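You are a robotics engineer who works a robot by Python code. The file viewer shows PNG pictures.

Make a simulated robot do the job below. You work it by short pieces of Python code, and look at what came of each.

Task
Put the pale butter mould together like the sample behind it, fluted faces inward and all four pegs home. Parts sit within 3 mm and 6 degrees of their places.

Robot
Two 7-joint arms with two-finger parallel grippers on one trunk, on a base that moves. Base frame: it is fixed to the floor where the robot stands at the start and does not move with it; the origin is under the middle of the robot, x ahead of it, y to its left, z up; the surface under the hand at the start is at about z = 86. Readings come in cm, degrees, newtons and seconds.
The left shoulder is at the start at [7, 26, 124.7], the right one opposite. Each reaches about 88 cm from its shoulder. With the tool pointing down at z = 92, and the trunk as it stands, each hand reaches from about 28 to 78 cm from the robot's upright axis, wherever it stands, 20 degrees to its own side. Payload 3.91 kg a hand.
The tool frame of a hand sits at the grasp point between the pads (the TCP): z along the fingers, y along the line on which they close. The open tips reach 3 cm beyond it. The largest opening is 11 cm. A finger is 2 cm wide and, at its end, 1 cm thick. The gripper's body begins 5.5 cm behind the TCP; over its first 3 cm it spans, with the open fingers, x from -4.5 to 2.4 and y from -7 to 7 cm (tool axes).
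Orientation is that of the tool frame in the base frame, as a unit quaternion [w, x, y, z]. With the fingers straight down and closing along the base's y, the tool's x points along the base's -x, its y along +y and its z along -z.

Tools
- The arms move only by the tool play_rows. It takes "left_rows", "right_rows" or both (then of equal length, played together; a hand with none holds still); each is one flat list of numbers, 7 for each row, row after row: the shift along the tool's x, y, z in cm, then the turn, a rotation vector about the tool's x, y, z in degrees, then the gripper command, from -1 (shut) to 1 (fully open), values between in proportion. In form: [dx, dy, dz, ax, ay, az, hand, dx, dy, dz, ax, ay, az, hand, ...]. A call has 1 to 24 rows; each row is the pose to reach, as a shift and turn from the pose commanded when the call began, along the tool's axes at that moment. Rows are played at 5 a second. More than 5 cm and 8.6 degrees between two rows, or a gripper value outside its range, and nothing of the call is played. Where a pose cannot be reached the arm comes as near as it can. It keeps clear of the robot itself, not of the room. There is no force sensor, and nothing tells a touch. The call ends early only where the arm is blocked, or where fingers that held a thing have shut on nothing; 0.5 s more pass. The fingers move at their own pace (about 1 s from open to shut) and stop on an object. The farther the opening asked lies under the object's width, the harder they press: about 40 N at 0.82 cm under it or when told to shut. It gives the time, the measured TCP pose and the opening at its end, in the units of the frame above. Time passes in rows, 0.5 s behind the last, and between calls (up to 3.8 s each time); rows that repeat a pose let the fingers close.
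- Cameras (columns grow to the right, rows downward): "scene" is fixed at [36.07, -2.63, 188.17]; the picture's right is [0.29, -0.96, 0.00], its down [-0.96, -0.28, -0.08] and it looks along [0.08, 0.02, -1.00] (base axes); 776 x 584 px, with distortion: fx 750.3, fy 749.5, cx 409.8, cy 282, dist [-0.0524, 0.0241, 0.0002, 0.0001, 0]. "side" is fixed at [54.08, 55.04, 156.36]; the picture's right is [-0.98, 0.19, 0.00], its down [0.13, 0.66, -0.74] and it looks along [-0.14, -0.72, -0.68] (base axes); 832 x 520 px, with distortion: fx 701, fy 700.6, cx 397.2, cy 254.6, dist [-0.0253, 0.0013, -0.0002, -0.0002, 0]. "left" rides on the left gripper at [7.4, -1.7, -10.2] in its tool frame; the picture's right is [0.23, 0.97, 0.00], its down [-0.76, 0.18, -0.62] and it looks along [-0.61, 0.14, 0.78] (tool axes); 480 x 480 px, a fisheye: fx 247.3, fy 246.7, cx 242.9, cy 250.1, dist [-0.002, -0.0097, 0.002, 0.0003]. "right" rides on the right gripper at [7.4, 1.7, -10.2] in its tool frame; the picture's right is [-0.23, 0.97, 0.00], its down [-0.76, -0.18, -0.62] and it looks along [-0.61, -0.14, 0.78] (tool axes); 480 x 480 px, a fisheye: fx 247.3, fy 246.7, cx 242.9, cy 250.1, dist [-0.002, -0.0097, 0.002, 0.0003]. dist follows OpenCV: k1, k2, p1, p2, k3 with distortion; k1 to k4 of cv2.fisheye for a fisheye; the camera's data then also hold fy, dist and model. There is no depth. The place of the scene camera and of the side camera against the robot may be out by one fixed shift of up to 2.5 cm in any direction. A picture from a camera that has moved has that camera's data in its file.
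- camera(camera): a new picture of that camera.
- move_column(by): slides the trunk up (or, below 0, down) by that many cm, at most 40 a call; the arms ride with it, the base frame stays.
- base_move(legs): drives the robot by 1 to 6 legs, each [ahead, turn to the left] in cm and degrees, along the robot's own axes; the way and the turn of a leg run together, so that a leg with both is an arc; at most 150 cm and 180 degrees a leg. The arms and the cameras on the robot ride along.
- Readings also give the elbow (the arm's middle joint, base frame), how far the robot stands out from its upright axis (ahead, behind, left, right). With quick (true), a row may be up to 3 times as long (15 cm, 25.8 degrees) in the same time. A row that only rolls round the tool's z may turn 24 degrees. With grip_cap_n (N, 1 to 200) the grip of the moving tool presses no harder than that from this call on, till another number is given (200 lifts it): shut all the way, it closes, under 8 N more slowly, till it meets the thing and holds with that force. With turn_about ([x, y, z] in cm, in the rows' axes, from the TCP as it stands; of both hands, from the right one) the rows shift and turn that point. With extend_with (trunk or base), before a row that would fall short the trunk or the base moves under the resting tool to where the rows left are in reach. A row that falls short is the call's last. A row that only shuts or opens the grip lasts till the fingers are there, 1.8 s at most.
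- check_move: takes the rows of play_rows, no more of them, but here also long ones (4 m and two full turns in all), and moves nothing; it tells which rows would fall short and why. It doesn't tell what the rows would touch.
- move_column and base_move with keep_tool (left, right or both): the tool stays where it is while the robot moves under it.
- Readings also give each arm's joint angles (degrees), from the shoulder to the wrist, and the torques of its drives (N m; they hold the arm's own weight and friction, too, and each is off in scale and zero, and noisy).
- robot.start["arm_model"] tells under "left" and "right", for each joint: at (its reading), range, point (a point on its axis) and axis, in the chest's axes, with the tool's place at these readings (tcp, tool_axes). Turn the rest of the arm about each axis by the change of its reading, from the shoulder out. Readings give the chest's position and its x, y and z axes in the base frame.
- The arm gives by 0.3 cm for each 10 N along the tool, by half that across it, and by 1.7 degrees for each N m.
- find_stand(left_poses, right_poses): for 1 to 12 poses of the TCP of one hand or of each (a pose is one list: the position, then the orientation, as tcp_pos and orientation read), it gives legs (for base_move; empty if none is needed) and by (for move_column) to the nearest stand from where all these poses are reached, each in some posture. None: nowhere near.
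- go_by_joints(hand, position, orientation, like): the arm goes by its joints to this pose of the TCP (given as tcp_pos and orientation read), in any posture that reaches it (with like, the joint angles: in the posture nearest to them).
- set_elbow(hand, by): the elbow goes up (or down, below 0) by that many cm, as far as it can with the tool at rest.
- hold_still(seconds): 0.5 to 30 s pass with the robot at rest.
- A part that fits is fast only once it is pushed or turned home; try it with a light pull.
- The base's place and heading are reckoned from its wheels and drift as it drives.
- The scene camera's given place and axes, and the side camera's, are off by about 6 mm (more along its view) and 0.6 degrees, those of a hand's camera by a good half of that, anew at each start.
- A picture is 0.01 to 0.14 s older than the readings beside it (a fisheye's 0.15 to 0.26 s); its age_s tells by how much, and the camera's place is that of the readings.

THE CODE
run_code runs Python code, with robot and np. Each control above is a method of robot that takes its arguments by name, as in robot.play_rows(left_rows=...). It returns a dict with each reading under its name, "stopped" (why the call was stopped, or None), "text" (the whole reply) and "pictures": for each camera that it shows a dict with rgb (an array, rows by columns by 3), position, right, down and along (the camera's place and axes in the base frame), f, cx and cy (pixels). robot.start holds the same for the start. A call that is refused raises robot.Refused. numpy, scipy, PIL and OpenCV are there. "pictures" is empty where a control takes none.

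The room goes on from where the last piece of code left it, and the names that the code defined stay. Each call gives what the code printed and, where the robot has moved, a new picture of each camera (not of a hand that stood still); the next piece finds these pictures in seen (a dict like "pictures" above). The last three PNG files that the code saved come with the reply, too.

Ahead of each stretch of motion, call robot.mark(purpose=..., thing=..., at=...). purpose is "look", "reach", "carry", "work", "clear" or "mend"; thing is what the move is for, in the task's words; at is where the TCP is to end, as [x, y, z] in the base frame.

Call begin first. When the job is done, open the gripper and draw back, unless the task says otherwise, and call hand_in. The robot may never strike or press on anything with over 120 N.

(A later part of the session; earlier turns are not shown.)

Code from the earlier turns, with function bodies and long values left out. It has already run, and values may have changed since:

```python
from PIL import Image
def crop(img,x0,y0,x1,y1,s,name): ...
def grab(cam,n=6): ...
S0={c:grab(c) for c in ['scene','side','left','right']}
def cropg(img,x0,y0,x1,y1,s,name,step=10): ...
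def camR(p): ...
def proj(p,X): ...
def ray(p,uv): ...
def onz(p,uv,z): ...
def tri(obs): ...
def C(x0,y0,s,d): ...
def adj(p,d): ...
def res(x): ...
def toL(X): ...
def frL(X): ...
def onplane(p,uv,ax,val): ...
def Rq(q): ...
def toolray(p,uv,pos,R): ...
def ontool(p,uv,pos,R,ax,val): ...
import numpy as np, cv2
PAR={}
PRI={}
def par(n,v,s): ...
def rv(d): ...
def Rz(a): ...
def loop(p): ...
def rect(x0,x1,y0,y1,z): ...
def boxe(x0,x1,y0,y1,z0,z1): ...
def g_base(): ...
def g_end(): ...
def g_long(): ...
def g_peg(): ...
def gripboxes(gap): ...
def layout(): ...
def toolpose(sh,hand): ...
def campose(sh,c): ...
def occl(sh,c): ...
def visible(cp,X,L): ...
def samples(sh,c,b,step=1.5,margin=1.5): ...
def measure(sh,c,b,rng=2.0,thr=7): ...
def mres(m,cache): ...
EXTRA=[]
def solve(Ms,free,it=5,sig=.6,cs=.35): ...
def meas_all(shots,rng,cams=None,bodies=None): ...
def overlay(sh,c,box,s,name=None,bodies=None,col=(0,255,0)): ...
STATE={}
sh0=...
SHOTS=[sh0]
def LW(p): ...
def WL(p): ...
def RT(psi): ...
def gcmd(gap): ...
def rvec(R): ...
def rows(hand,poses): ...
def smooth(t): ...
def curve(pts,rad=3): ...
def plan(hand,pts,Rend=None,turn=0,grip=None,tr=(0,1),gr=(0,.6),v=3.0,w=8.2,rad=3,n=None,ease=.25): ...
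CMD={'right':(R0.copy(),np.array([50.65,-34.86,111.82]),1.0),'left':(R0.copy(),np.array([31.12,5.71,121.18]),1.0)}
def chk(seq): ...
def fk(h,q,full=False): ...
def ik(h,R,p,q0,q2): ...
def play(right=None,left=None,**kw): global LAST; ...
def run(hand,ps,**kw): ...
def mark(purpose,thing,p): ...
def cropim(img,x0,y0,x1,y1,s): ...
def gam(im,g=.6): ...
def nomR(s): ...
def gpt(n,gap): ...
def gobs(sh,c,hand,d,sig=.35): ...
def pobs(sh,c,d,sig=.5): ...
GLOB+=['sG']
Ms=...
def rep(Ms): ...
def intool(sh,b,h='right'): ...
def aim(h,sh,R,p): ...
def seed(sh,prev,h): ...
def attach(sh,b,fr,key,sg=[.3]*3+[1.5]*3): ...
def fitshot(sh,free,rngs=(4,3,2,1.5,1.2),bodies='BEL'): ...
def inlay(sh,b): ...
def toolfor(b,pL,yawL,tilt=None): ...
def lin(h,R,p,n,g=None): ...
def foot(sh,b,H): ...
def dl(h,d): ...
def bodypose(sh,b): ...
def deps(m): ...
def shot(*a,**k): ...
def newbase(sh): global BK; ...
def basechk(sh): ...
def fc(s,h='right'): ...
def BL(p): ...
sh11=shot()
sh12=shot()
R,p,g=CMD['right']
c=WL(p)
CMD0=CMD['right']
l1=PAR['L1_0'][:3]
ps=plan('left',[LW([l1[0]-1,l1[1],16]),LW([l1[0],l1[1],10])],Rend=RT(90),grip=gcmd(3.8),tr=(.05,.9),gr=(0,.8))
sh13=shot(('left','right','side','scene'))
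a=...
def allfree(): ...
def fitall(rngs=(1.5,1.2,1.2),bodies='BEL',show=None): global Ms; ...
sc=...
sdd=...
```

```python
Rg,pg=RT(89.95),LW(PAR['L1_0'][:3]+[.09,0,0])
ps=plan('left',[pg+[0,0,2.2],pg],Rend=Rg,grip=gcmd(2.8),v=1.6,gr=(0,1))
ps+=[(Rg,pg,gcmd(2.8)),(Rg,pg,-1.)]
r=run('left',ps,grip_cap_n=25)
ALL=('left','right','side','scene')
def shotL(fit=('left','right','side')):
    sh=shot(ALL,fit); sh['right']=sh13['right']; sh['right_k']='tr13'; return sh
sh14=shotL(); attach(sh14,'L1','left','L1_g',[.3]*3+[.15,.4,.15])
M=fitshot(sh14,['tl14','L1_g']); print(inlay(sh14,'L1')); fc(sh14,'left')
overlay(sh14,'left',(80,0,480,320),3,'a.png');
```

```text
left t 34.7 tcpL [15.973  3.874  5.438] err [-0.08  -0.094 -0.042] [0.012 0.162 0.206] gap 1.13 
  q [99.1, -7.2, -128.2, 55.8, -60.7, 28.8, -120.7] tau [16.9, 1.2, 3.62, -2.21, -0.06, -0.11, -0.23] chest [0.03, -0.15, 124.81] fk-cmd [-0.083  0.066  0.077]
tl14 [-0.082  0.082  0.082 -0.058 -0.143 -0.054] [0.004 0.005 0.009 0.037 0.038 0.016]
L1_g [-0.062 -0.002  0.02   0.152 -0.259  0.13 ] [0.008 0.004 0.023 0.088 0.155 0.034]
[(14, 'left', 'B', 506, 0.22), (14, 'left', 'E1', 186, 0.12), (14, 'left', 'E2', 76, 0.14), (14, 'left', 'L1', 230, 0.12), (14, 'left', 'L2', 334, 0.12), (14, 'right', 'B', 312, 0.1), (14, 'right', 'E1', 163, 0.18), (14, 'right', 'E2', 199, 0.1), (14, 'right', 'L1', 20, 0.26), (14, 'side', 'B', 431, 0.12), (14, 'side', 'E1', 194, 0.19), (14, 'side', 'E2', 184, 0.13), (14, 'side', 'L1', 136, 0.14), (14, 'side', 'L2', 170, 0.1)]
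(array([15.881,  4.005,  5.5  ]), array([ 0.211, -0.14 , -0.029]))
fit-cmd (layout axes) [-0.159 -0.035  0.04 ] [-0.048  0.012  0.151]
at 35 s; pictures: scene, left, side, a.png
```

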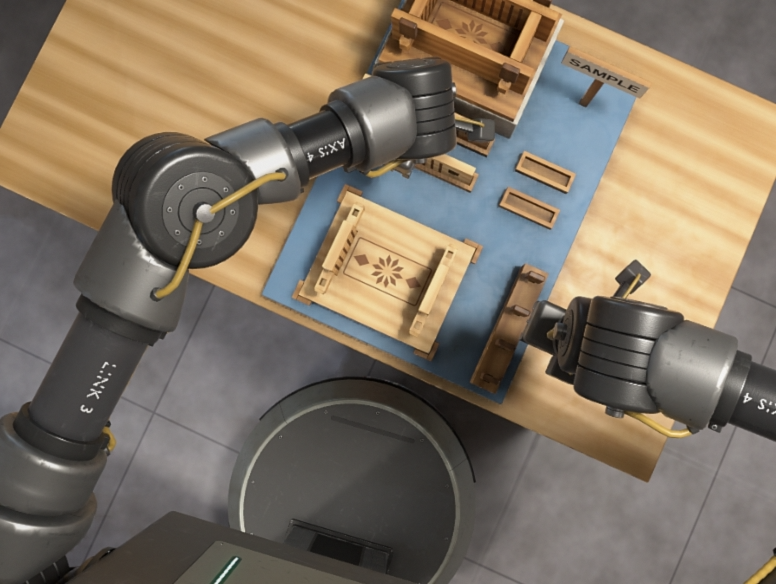

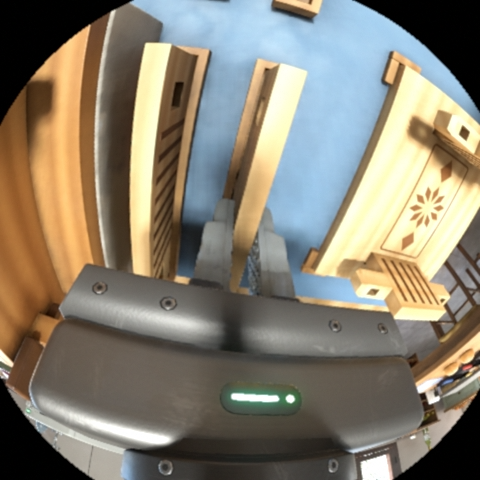

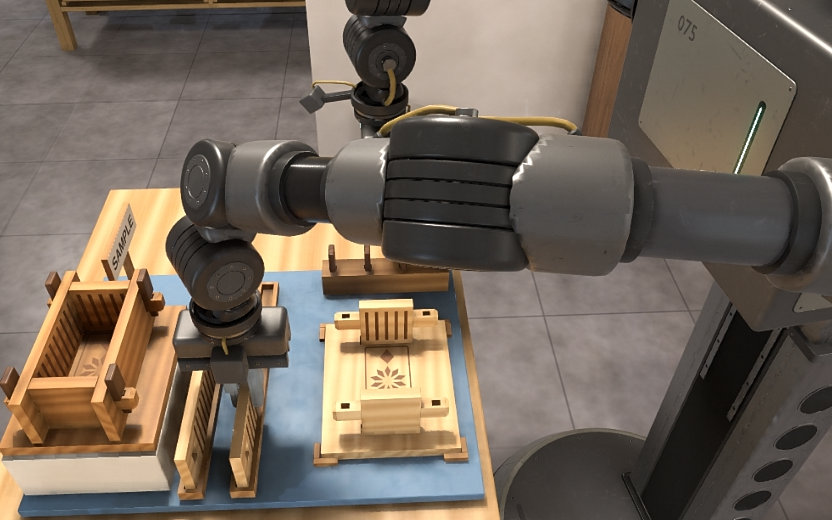

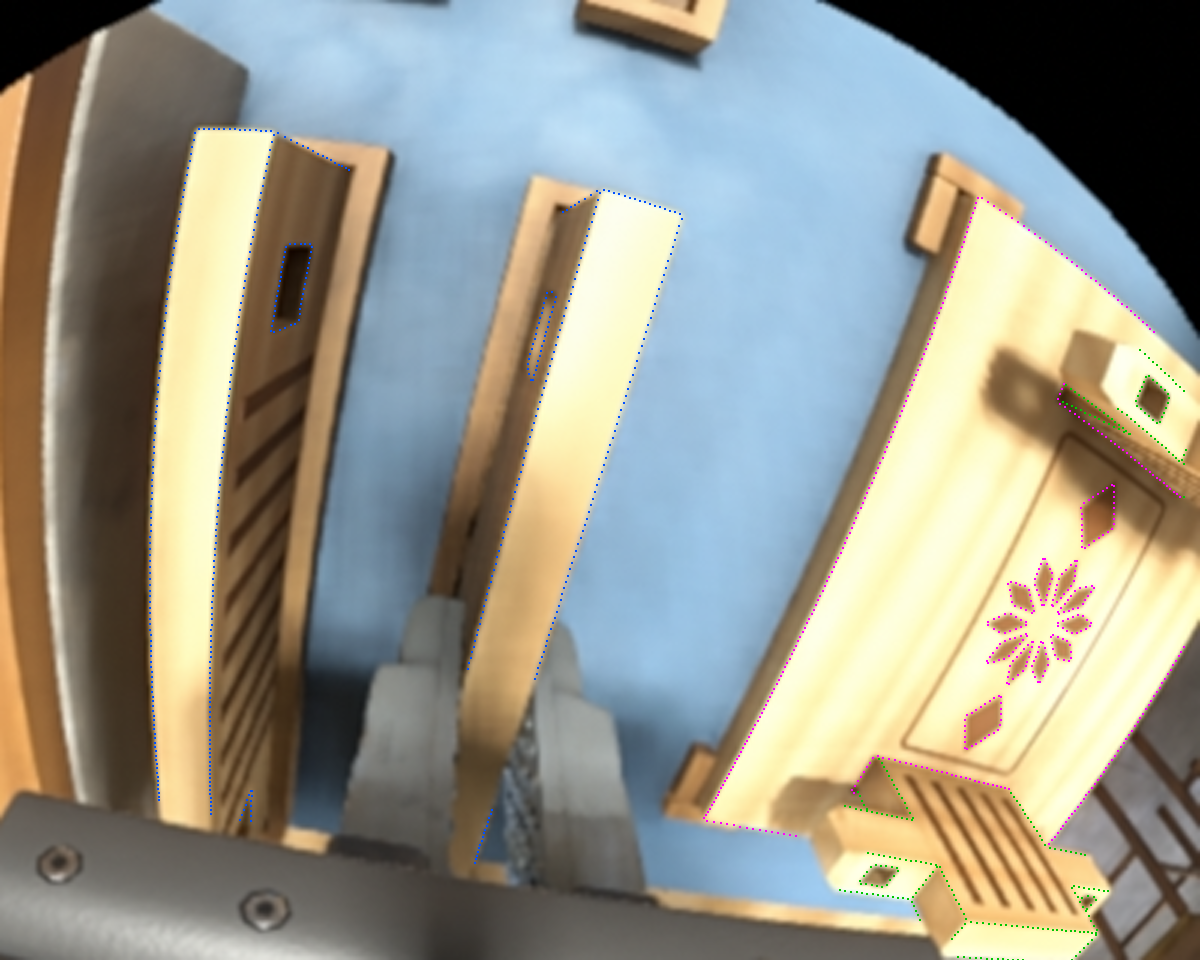

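```python
Ea,Eb=PAR['E1_a'],PAR['E2_a']; mid=(Ea[:3]+Eb[:3])/2; myaw=np.degrees(np.arctan2(-(Ea[0]-Eb[0]),Ea[1]-Eb[1])); print(mid,myaw)
Rt,pt=toolfor('L1',[-7.65,mid[1],6.8],180+myaw*.7)
R,p,g=CMD['left']; c=WL(p); t=WL(pt); top=np.array([-8.2,t[1],14.3])
ps=[]
zs=[1.3,4.3,7.2,8.8]+[9.3]*20
for i in range(24):
    a=max(0,i-1)/22; s=smooth((i-1)/22.)
    q=c+(top-c)*s; q[2]=c[2]+zs[i]-(.5 if i==23 else .15 if i==22 else 0)
    ps.append((Rz(180*a)@R,LW(q),g))
ps2=[(Rt,LW(q),g) for q in([-8.2,t[1],13],[-8.2,t[1],10.8],[-8.1,t[1],8.7],[-7.9,t[1],t[2]+.6],[-7.72,t[1],t[2]+.12],t)]
print(robot.check_move(left_rows=rows('left',ps[1::2]+ps2))['text'])
mark('carry','long side, to the near tenons of the ends',pt)
run('left',ps); run('left',ps2)
sh15=shotL(); M=fitshot(sh15,['tl15','L1_g']); print(inlay(sh15,'L1')); fc(sh15,'left')
overlay(sh15,'left',(40,0,440,320),3,'a.png');overlay(sh15,'side',(310,270,500,470),6,'b.png');overlay(sh15,'right',(0,130,200,320),6,'c.png');
```

```text
[-0.103 -0.031  6.541] 0.24399609425268487
left hand would fall short: row 13, 14, 15, 16, 17, 18 (row 13: the arm would meet the robot's body; short by 0.2 cm and 73.0 degrees; another posture of the arm reaches the last pose; with extend_with the robot looks for a place from which the rows are in reach)
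left t 40.1 tcpL [-8.239 -0.082 14.208] err [-0.055 -0.107 -0.072] [-0.236  0.099  0.206] gap 1.13 
  q [110.7, 5.2, -103.6, 122.9, -69.0, 11.1, 109.1] tau [12.64, 1.74, 5.78, -0.76, -0.14, -0.29, -0.09] chest [-0.03, 0.08, 124.53] fk-cmd [-0.075  0.023  0.155]
left t 41.7 tcpL [-7.861  0.095  6.788] err [-0.201  0.093 -0.032] [-0.182 -0.223 -0.394] gap 1.13 
  q [102.1, 2.9, -110.5, 119.3, -67.1, 0.8, 106.1] tau [13.12, 1.82, 5.67, 0.51, -0.13, -0.24, -0.17] chest [-0.05, 0.03, 124.58] fk-cmd [-0.122  0.012  0.099]
tl15 [ 0.104 -0.194  0.023  0.044 -0.042  0.157] [0.006 0.005 0.013 0.036 0.037 0.025]
L1_g [-0.067 -0.     0.026  0.207 -0.102  0.1  ] [0.007 0.005 0.018 0.048 0.103 0.038]
[(15, 'left', 'B', 508, 0.15), (15, 'left', 'E1', 261, 0.25), (15, 'left', 'E2', 24, 0.36), (15, 'left', 'L1', 293, 0.13), (15, 'left', 'L2', 77, 0.11), (15, 'right', 'B', 264, 0.09), (15, 'right', 'E1', 165, 0.2), (15, 'right', 'E2', 217, 0.09), (15, 'right', 'L1', 178, 0.23), (15, 'side', 'B', 346, 0.13), (15, 'side', 'E1', 191, 0.21), (15, 'side', 'E2', 141, 0.12), (15, 'side', 'L1', 175, 0.2), (15, 'side', 'L2', 276, 0.11)]
(array([-7.729, -0.149,  6.785]), array([ 0.059, -0.225, -0.036]))
fit-cmd (layout axes) [-0.081 -0.113 -0.009] [-0.097 -0.281 -0.237]
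at 42 s; pictures: scene, left, side, a.png, b.png, c.png
```

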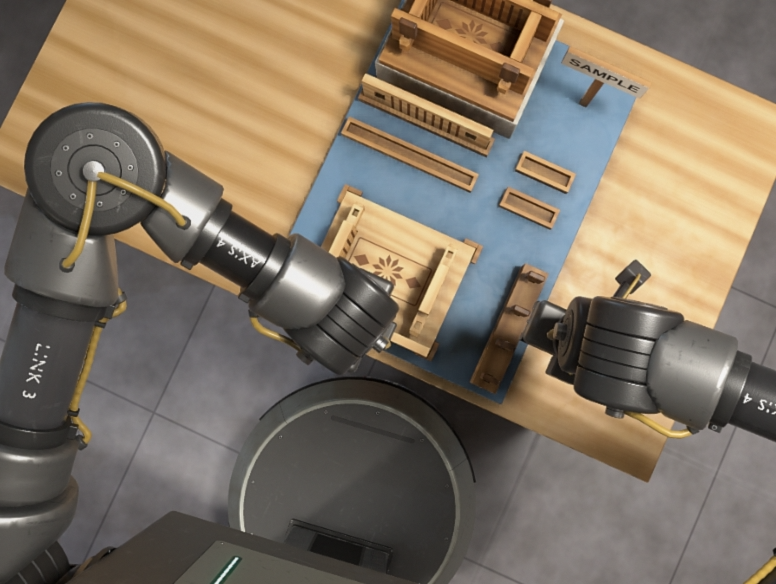

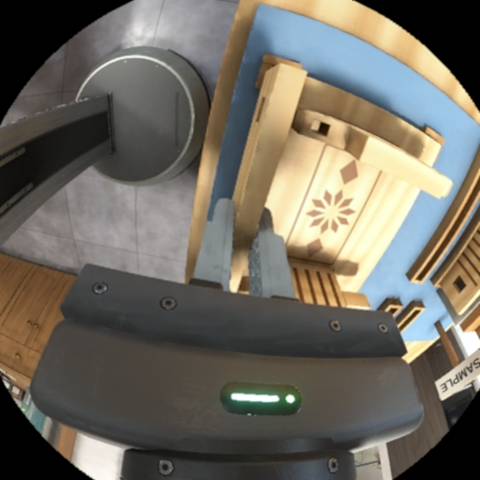

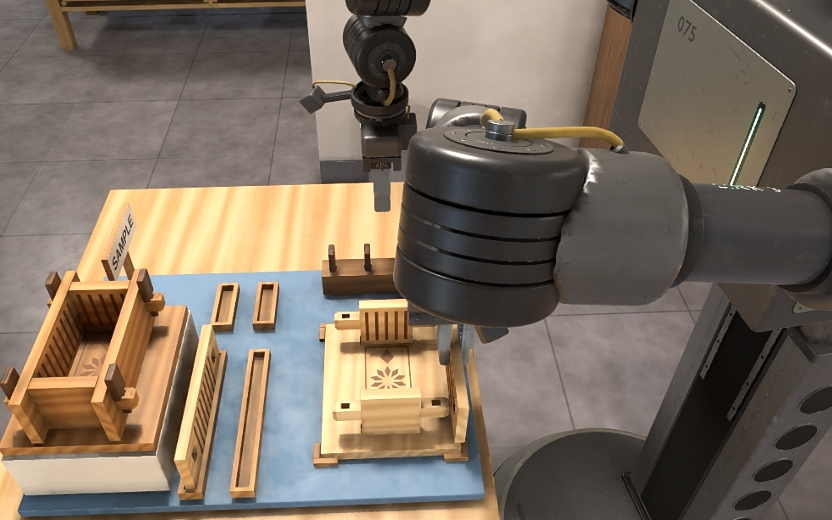

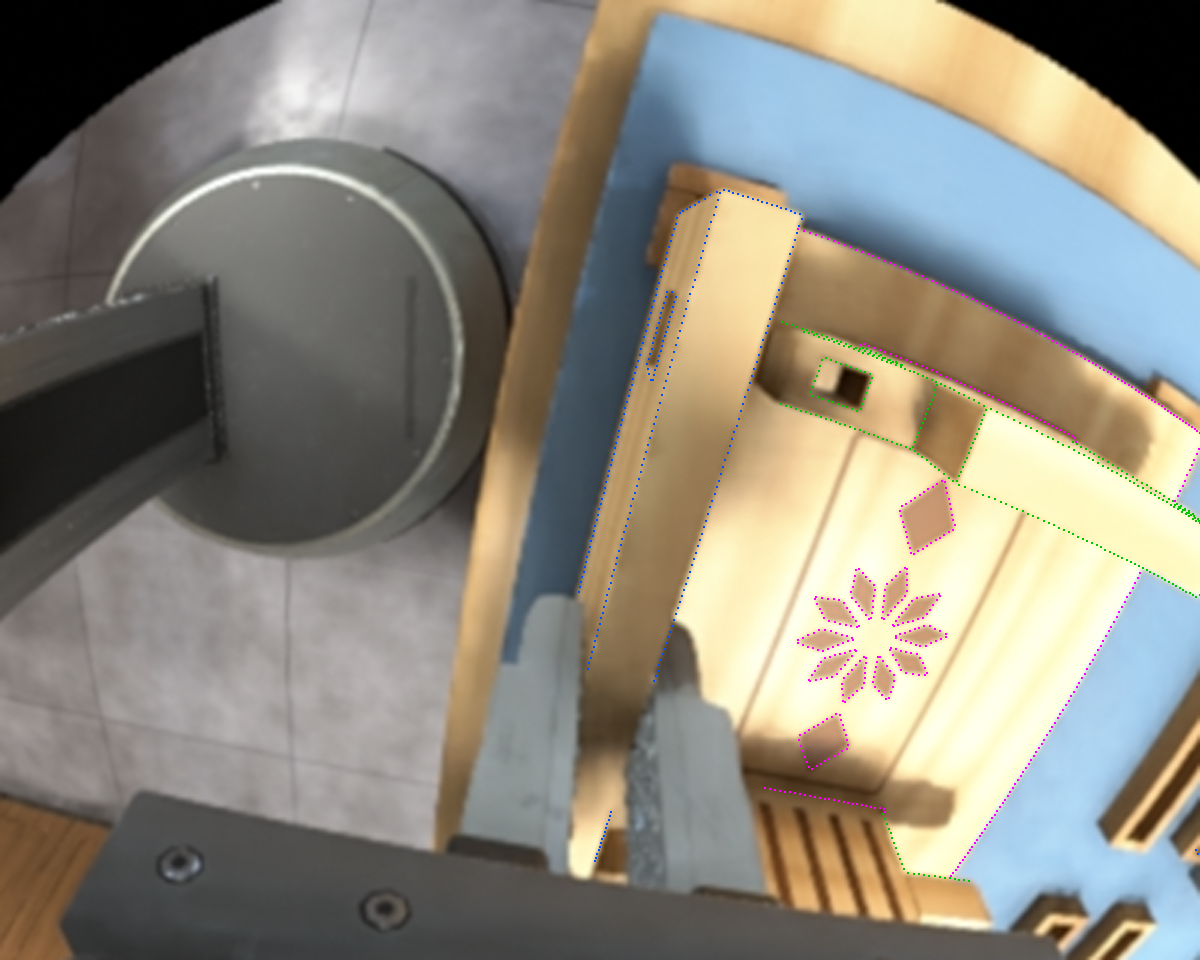

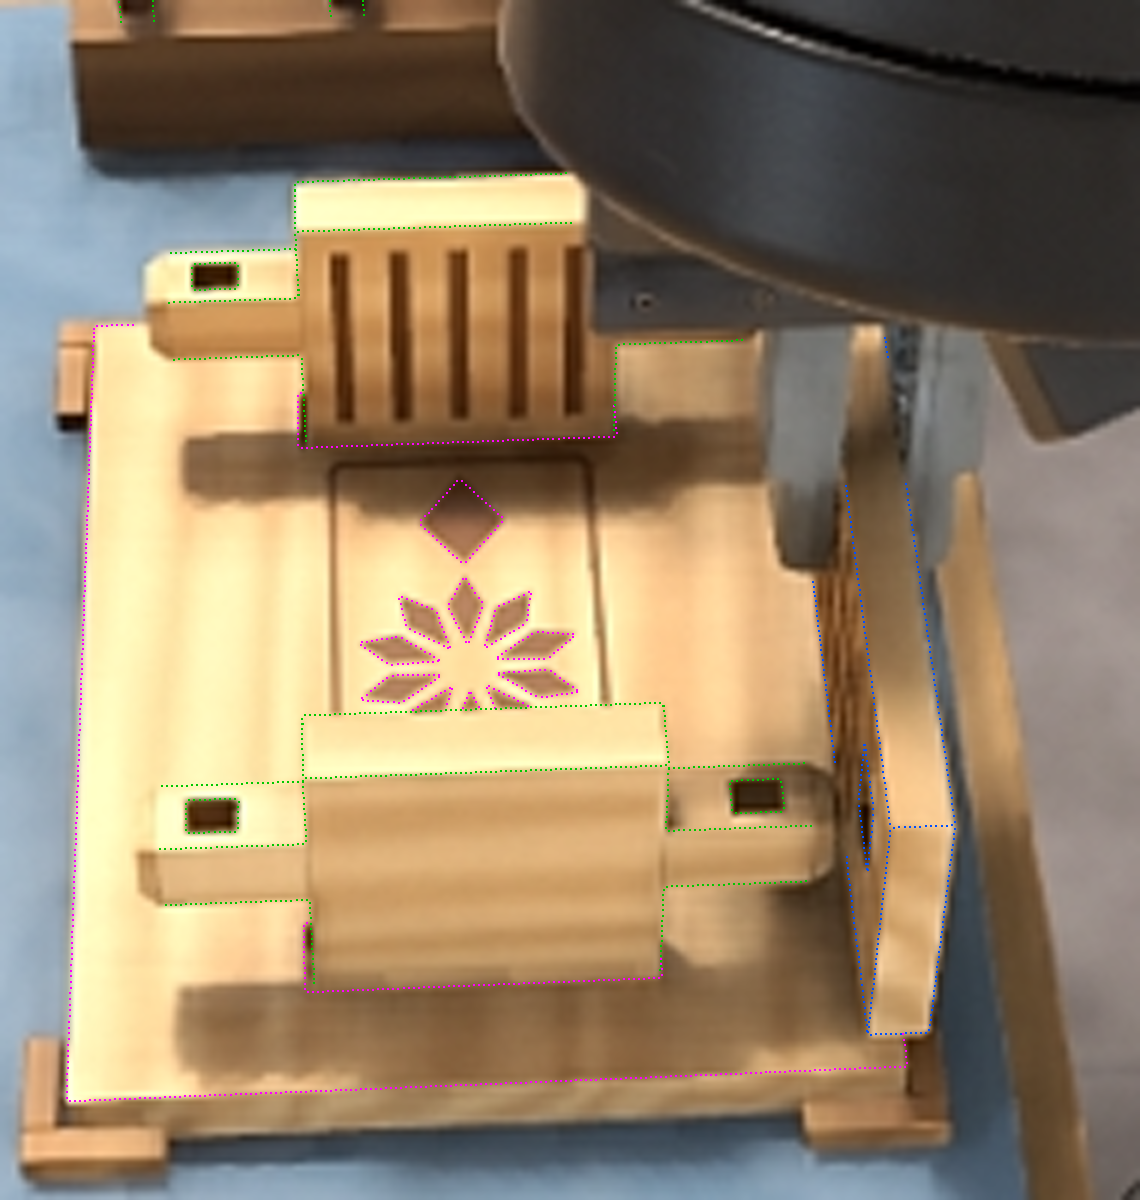

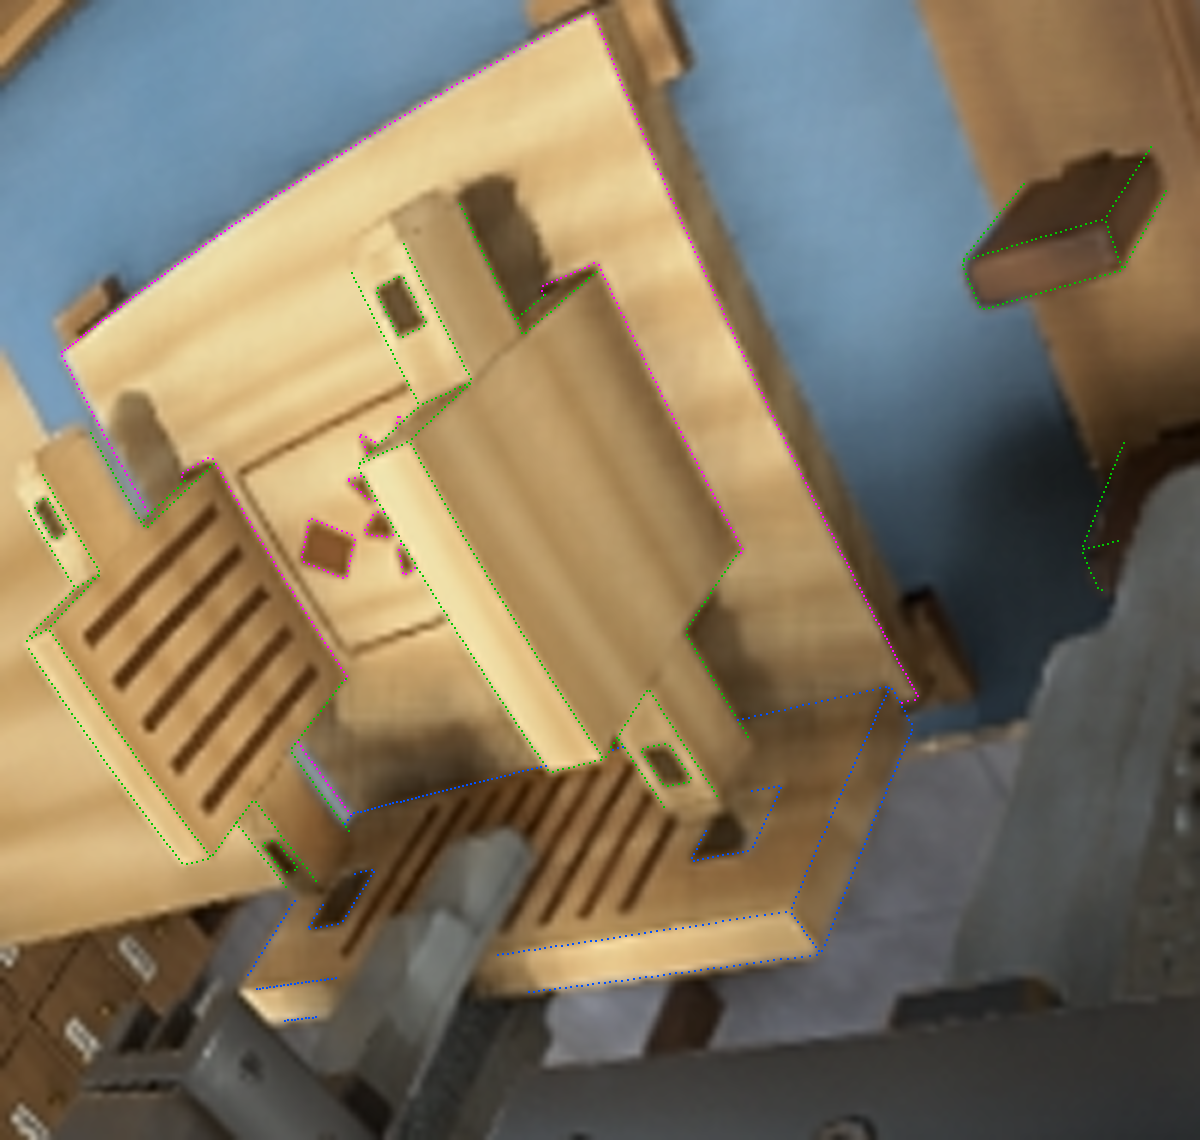

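```python
fitall(show=['sE','sL','L1_g','E1_a','E2_a','tl15','lay','c_left','L1_0','E1_0'])
def mort(sh,b):
    R,o=bodypose(sh,b); t,w,H,mc,my,z1,z2=PAR['sL']; u=np.sign(WL(o)[0])
    for s in(1,-1):
        m=WL(o+R@[0,s*mc,-(z1+z2)/2]); bt=WL(o+R@[0,s*w,-H]); e='E1' if m[1]>0 else 'E2'; A,a=bodypose(sh,e)
        tn=[WL(a+A@[0,k*6.0,-(PAR['sE'][3]+PAR['sE'][4])/2]) for k in(1,-1)]; tn=[x for x in tn if np.sign(x[0])==u][0]
        print(e,'mortise',m,'tenon',tn,'diff',m-tn,'bottom z',round(bt[2],3),'gap to shoulder',round(u*(m[0]-tn[0])+6-PAR['sE'][1]-t,3))
mort(sh15,'L1'); print(inlay(sh15,'L1')); fc(sh15,'left')
```

```text
lay [46.431  3.089 88.872 -8.356] [0.032 0.033 0.056 0.057]
sE [0.69  3.26  7.194 1.981 3.72  5.95  6.6   4.97  0.477 0.361] [0.001 0.006 0.017 0.005 0.008 0.001 0.001 0.008 0.003 0.002]
sL [0.569 9.168 6.584 6.689 0.781 1.905 3.79 ] [0.001 0.015 0.037 0.015 0.01  0.017 0.023]
c_left [ 0.363  0.009 -0.274  0.178  0.021 -0.441] [0.017 0.013 0.047 0.044 0.062 0.056]
tl15 [ 0.095 -0.174  0.01   0.021 -0.029  0.131] [0.037 0.038 0.033 0.073 0.06  0.069]
E1_0 [ 15.954 -13.95    6.158   0.001  -0.001   0.09 ] [0.025 0.024 0.022 0.03  0.029 0.058]
L1_0 [15.959  3.982  5.49  -0.003 -0.012 -0.024] [0.024 0.011 0.014 0.028 0.028 0.03 ]
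E1_a [-0.134  6.638  6.539  0.037  0.015 -0.043] [0.006 0.011 0.011 0.028 0.025 0.042]
E2_a [-0.083 -6.697  6.557  0.004  0.012  0.019] [0.008 0.011 0.012 0.029 0.027 0.055]
L1_g [-0.066 -0.002  0.019  0.185 -0.119  0.092] [0.013 0.006 0.046 0.058 0.108 0.06 ]
[(15, 'left', 'B', 512, 0.14), (15, 'left', 'E1', 265, 0.25), (15, 'left', 'E2', 24, 0.3), (15, 'left', 'L1', 293, 0.13), (15, 'left', 'L2', 78, 0.1), (15, 'right', 'B', 264, 0.08), (15, 'right', 'E1', 165, 0.16), (15, 'right', 'E2', 217, 0.09), (15, 'right', 'L1', 176, 0.19), (15, 'side', 'L1', 176, 0.18)]
E2 mortise [-7.731 -6.832  3.949] tenon [-6.083 -6.699  3.708] diff [-1.648 -0.133  0.241] bottom z 0.212 gap to shoulder 3.819
E1 mortise [-7.721  6.546  3.953] tenon [-6.135  6.644  3.689] diff [-1.587 -0.098  0.264] bottom z 0.218 gap to shoulder 3.758
(array([-7.738, -0.144,  6.799]), array([ 0.016, -0.239, -0.043]))
fit-cmd (layout axes) [-0.092 -0.095 -0.022] [-0.123 -0.272 -0.263]
at 42 s; pictures: none, as the robot has not moved
```

```python
R,p,g=CMD['left']; R2=layout()[0]@rv([0,.15,.12])@layout()[0].T@R
mark('work','long side, slide it onto the near tenons',LW([-3.9,0,6.6]))
ps=[(R2,dl('left',d),g) for d in([.15,.08,-.15],[.4,.08,-.2])]
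run('left',ps)
sh16=shotL(); seed(sh16,sh15,'left'); M=fitshot(sh16,['tl16'],(3,2,1.5,1.2)); print(inlay(sh16,'L1')); fc(sh16,'left'); mort(sh16,'L1')
```

```text
left t 42.5 tcpL [-7.247  0.059  6.688] err [-0.008 -0.038  0.048] [-0.095  0.027 -0.103] gap 1.13 
  q [101.8, 3.1, -110.7, 118.1, -67.0, 1.3, 105.1] tau [12.67, 1.83, 5.38, -0.39, -0.26, -0.41, -0.09] chest [-0.06, 0.08, 124.58] fk-cmd [-0.102 -0.01   0.104]
tl16 [-0.149 -0.01  -0.088  0.126 -0.228  0.055] [0.005 0.004 0.009 0.034 0.034 0.023]
[(16, 'left', 'B', 519, 0.15), (16, 'left', 'E1', 276, 0.2), (16, 'left', 'E2', 27, 0.26), (16, 'left', 'L1', 280, 0.12), (16, 'left', 'L2', 81, 0.14), (16, 'right', 'B', 260, 0.1), (16, 'right', 'E1', 165, 0.14), (16, 'right', 'E2', 220, 0.12), (16, 'right', 'L1', 141, 0.2), (16, 'side', 'B', 344, 0.12), (16, 'side', 'E1', 190, 0.22), (16, 'side', 'E2', 125, 0.12), (16, 'side', 'L1', 165, 0.31), (16, 'side', 'L2', 276, 0.11)]
(array([-7.393, -0.039,  6.581]), array([ 0.2  , -0.011,  0.292]))
fit-cmd (layout axes) [-0.148 -0.07  -0.04 ] [ 0.06  -0.195 -0.048]
E2 mortise [-7.359 -6.718  3.71 ] tenon [-6.083 -6.699  3.708] diff [-1.275 -0.019  0.002] bottom z -0.035 gap to shoulder 3.446
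E1 mortise [-7.427  6.66   3.756] tenon [-6.135  6.644  3.689] diff [-1.292  0.016  0.067] bottom z 0.029 gap to shoulder 3.463
at 43 s; pictures: scene, left, side
```

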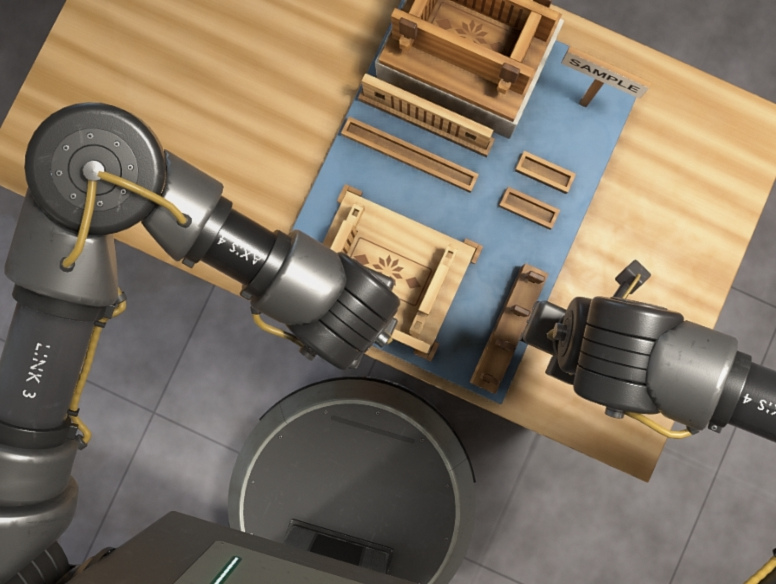

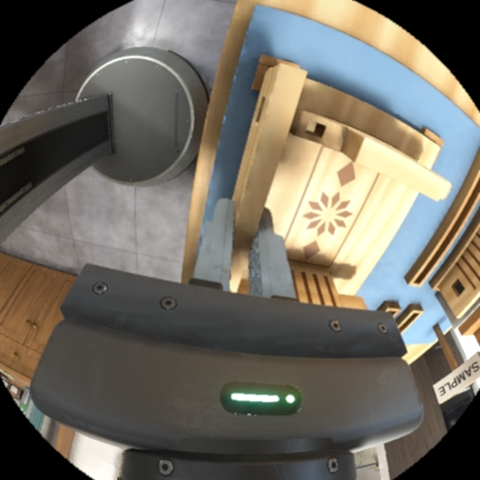

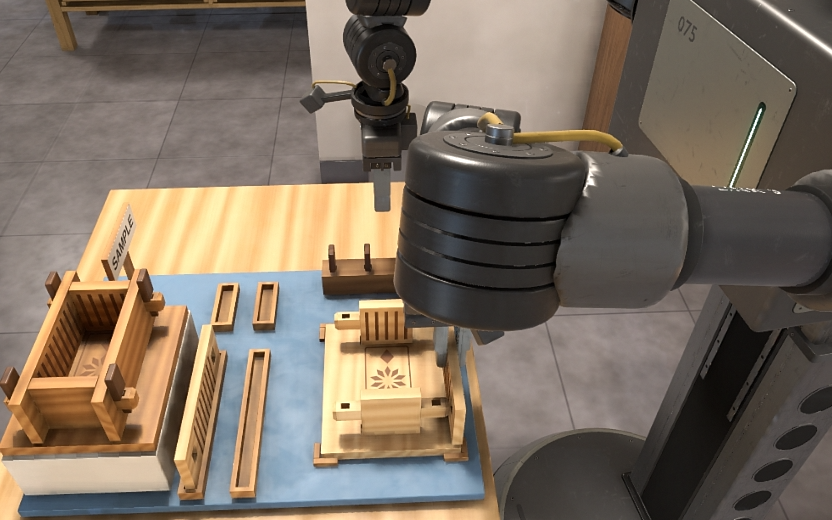

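```python
R,p,g=CMD['left']
ps=[(R,dl('left',[d,0,0]),g) for d in(.25,.55,.9,1.3,1.6)]
run('left',ps)
def relax(sh,b,sg=[.2,.2,.1,1.5,1.5,1]):
    fr,k,Rn=STATE[b]; k2='%s_%d'%(b,sh['i']); par(k2,PAR[k],sg); STATE[b]=sh['state'][b]=(fr,k2,Rn); return k2
sh17=shotL(); seed(sh17,sh16,'left'); M=fitshot(sh17,['tl17',relax(sh17,'E1'),relax(sh17,'E2'),newbase(sh17)],(3,2,1.5,1.2)); print(inlay(sh17,'L1')); fc(sh17,'left'); mort(sh17,'L1')
overlay(sh17,'left',(140,30,460,320),3,'a.png');overlay(sh17,'side',(310,270,500,470),5,'b.png');
```

```text
left t 43.9 tcpL [-5.542 -0.126  6.708] err [ 0.069 -0.235  0.068] [ 0.066  0.016 -0.103] gap 1.13 
  q [101.8, 3.2, -110.9, 114.5, -67.1, 2.7, 101.7] tau [13.81, 0.99, 5.84, -0.05, -0.17, -0.19, -0.12] chest [-0.03, 0.05, 124.57] fk-cmd [-0.036 -0.034  0.164]
tl17 [-0.163  0.208 -0.085 -0.197  0.035 -0.008] [0.006 0.007 0.009 0.048 0.037 0.027]
E1_17 [-0.104  6.639  6.55   0.124  0.088  0.047] [0.008 0.006 0.008 0.113 0.098 0.061]
E2_17 [-0.086 -6.711  6.556  0.324  0.082  0.117] [0.012 0.011 0.01  0.24  0.13  0.143]
B_s17 [-0.03  -0.022  0.082] [0.004 0.005 0.035]
[(17, 'left', 'B', 606, 0.14), (17, 'left', 'E1', 263, 0.17), (17, 'left', 'E2', 29, 0.15), (17, 'left', 'L1', 260, 0.21), (17, 'left', 'L2', 95, 0.13), (17, 'right', 'B', 259, 0.1), (17, 'right', 'E1', 155, 0.14), (17, 'right', 'E2', 202, 0.09), (17, 'right', 'L1', 159, 0.16), (17, 'side', 'B', 392, 0.14), (17, 'side', 'E1', 184, 0.19), (17, 'side', 'E2', 104, 0.11), (17, 'side', 'L1', 160, 0.48), (17, 'side', 'L2', 275, 0.11)]
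(array([-5.734, -0.009,  6.604]), array([0.004, 0.215, 0.228]))
fit-cmd (layout axes) [-0.089 -0.04  -0.017] [-0.137  0.031 -0.111]
E2 mortise [-5.718 -6.698  3.756] tenon [-6.09  -6.707  3.714] diff [0.372 0.009 0.042] bottom z 0.02 gap to shoulder 1.799
E1 mortise [-5.772  6.68   3.757] tenon [-6.109  6.641  3.708] diff [0.337 0.039 0.048] bottom z 0.021 gap to shoulder 1.834
at 44 s; pictures: scene, left, side, a.png, b.png
```

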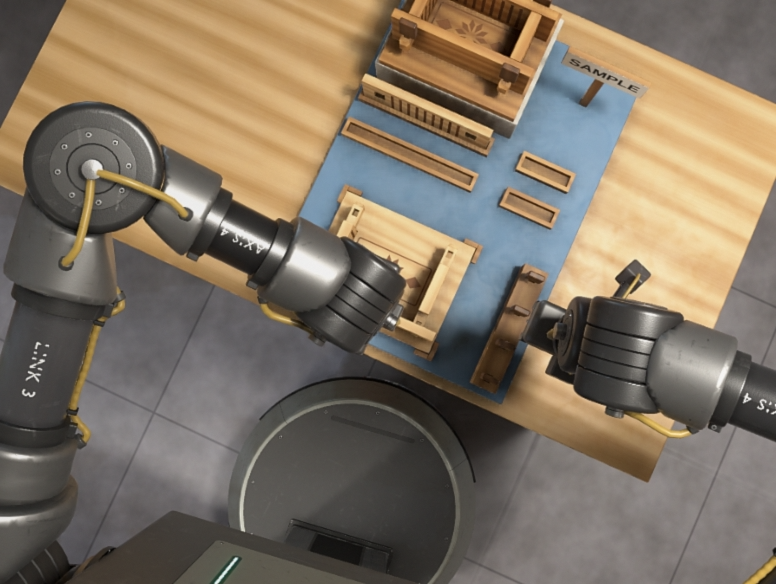

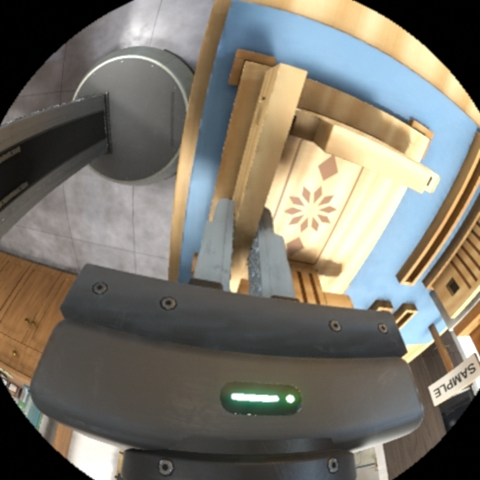

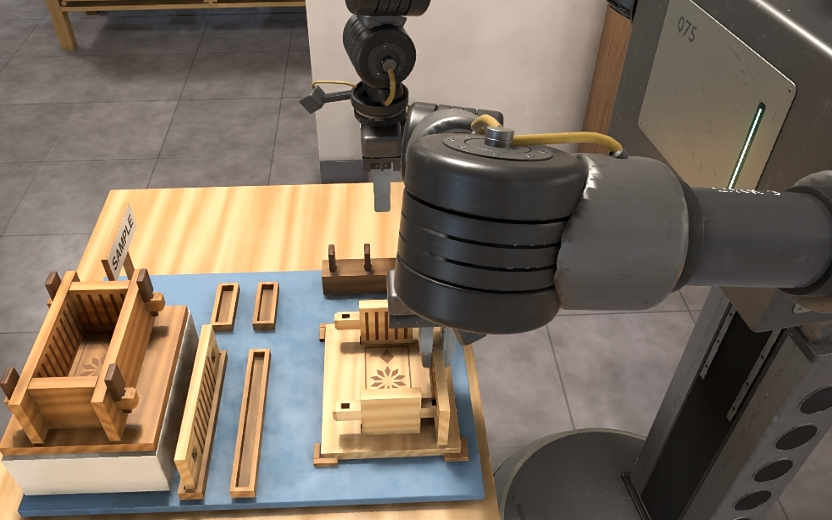

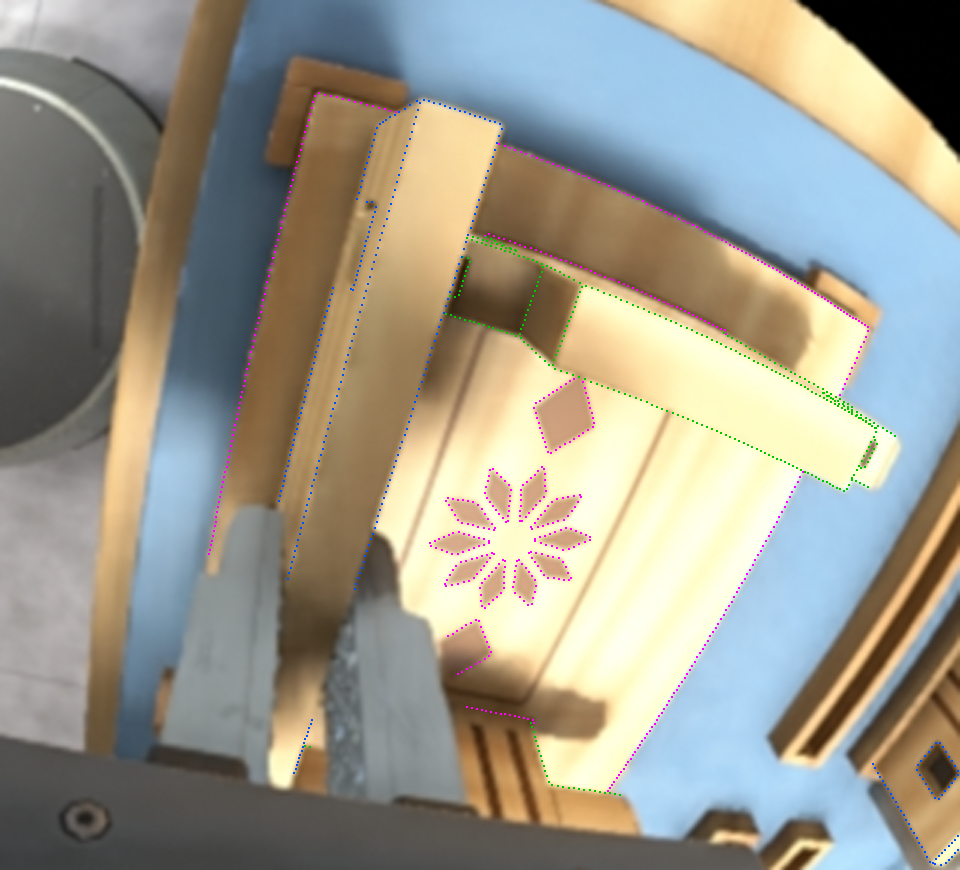

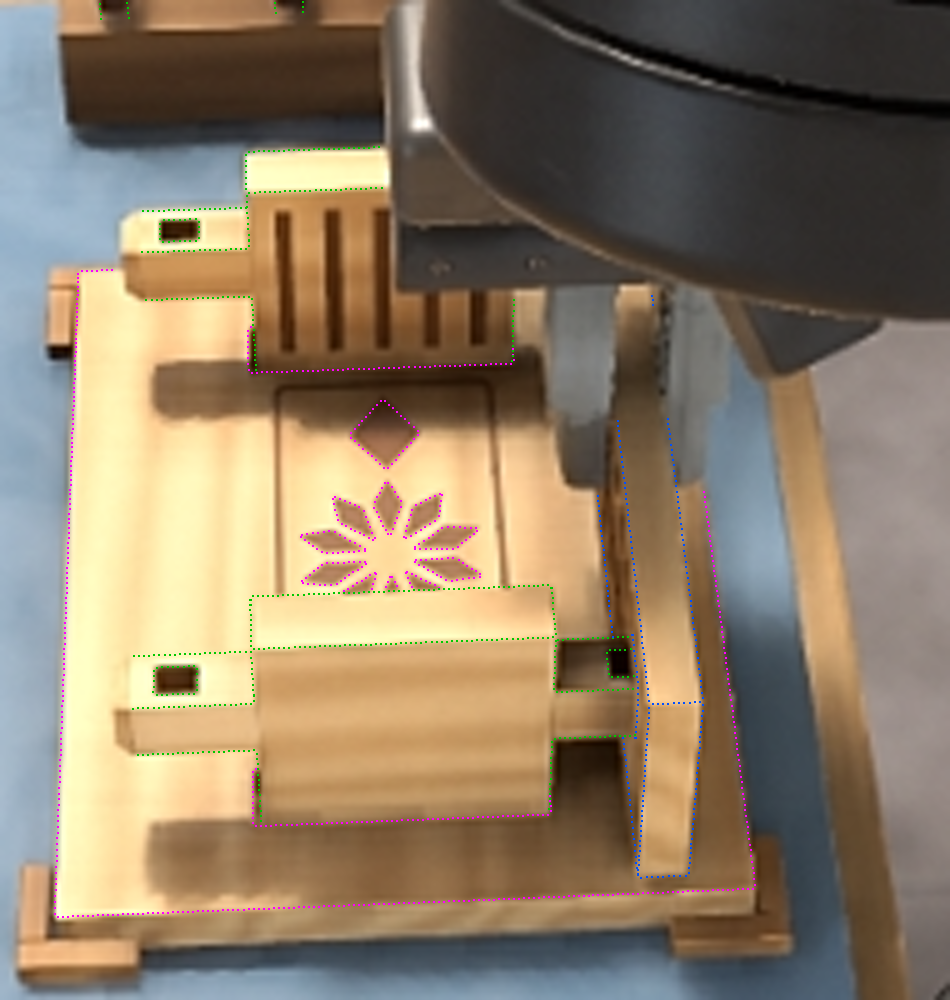

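```python
R,p,g=CMD['left']
ps=[(R,dl('left',[d,-.01,0]),g) for d in(.35,.85,1.35,1.7,1.86,1.93)]
run('left',ps)
sh18=shotL(); seed(sh18,sh17,'left'); M=fitshot(sh18,['tl18',relax(sh18,'E1'),relax(sh18,'E2'),newbase(sh18)],(3,2,1.5,1.2)); print(inlay(sh18,'L1')); fc(sh18,'left'); mort(sh18,'L1')
overlay(sh18,'left',(140,30,460,320),3,'a.png',bodies='B');overlay(sh18,'side',(310,270,500,470),5,'b.png');overlay(sh18,'right',(0,130,200,320),5,'c.png',bodies='B');
```

```text
left t 45.4 tcpL [-3.866  0.161  6.578] err [-0.139  0.095 -0.062] [-0.009  0.102 -0.189] gap 1.13 
  q [101.6, 3.4, -111.3, 110.4, -67.0, 4.0, 97.5] tau [13.91, 1.75, 5.46, -0.42, -0.18, -0.58, -0.06] chest [-0.06, 0.06, 124.57] fk-cmd [-0.05   0.086  0.086]
tl18 [ 0.049 -0.11   0.044 -0.168 -0.019  0.071] [0.005 0.007 0.008 0.049 0.035 0.027]
E1_18 [0.063 6.648 6.546 0.12  0.278 0.299] [0.009 0.007 0.009 0.106 0.115 0.052]
E2_18 [ 0.084 -6.71   6.569  0.6    0.222  0.05 ] [0.015 0.017 0.015 0.333 0.187 0.225]
B_s18 [-0.023 -0.015  0.115] [0.004 0.005 0.033]
[(18, 'left', 'B', 626, 0.13), (18, 'left', 'E1', 306, 0.19), (18, 'left', 'E2', 27, 0.26), (18, 'left', 'L1', 263, 0.24), (18, 'left', 'L2', 115, 0.15), (18, 'right', 'B', 259, 0.08), (18, 'right', 'E1', 127, 0.17), (18, 'right', 'E2', 177, 0.09), (18, 'right', 'L1', 137, 0.23), (18, 'side', 'B', 378, 0.16), (18, 'side', 'E1', 172, 0.2), (18, 'side', 'E2', 74, 0.11), (18, 'side', 'L1', 132, 0.19), (18, 'side', 'L2', 276, 0.11)]
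(array([-3.802, -0.007,  6.603]), array([-0.046,  0.24 ,  0.221]))
fit-cmd (layout axes) [-0.087 -0.028 -0.018] [-0.186  0.056 -0.118]
E2 mortise [-3.789 -6.698  3.761] tenon [-5.927 -6.686  3.741] diff [ 2.138 -0.013  0.019] bottom z 0.026 gap to shoulder 0.033
E1 mortise [-3.84  6.68  3.75] tenon [-5.951  6.623  3.724] diff [2.111 0.057 0.026] bottom z 0.012 gap to shoulder 0.06
at 45 s; pictures: scene, left, side, a.png, b.png, c.png
```

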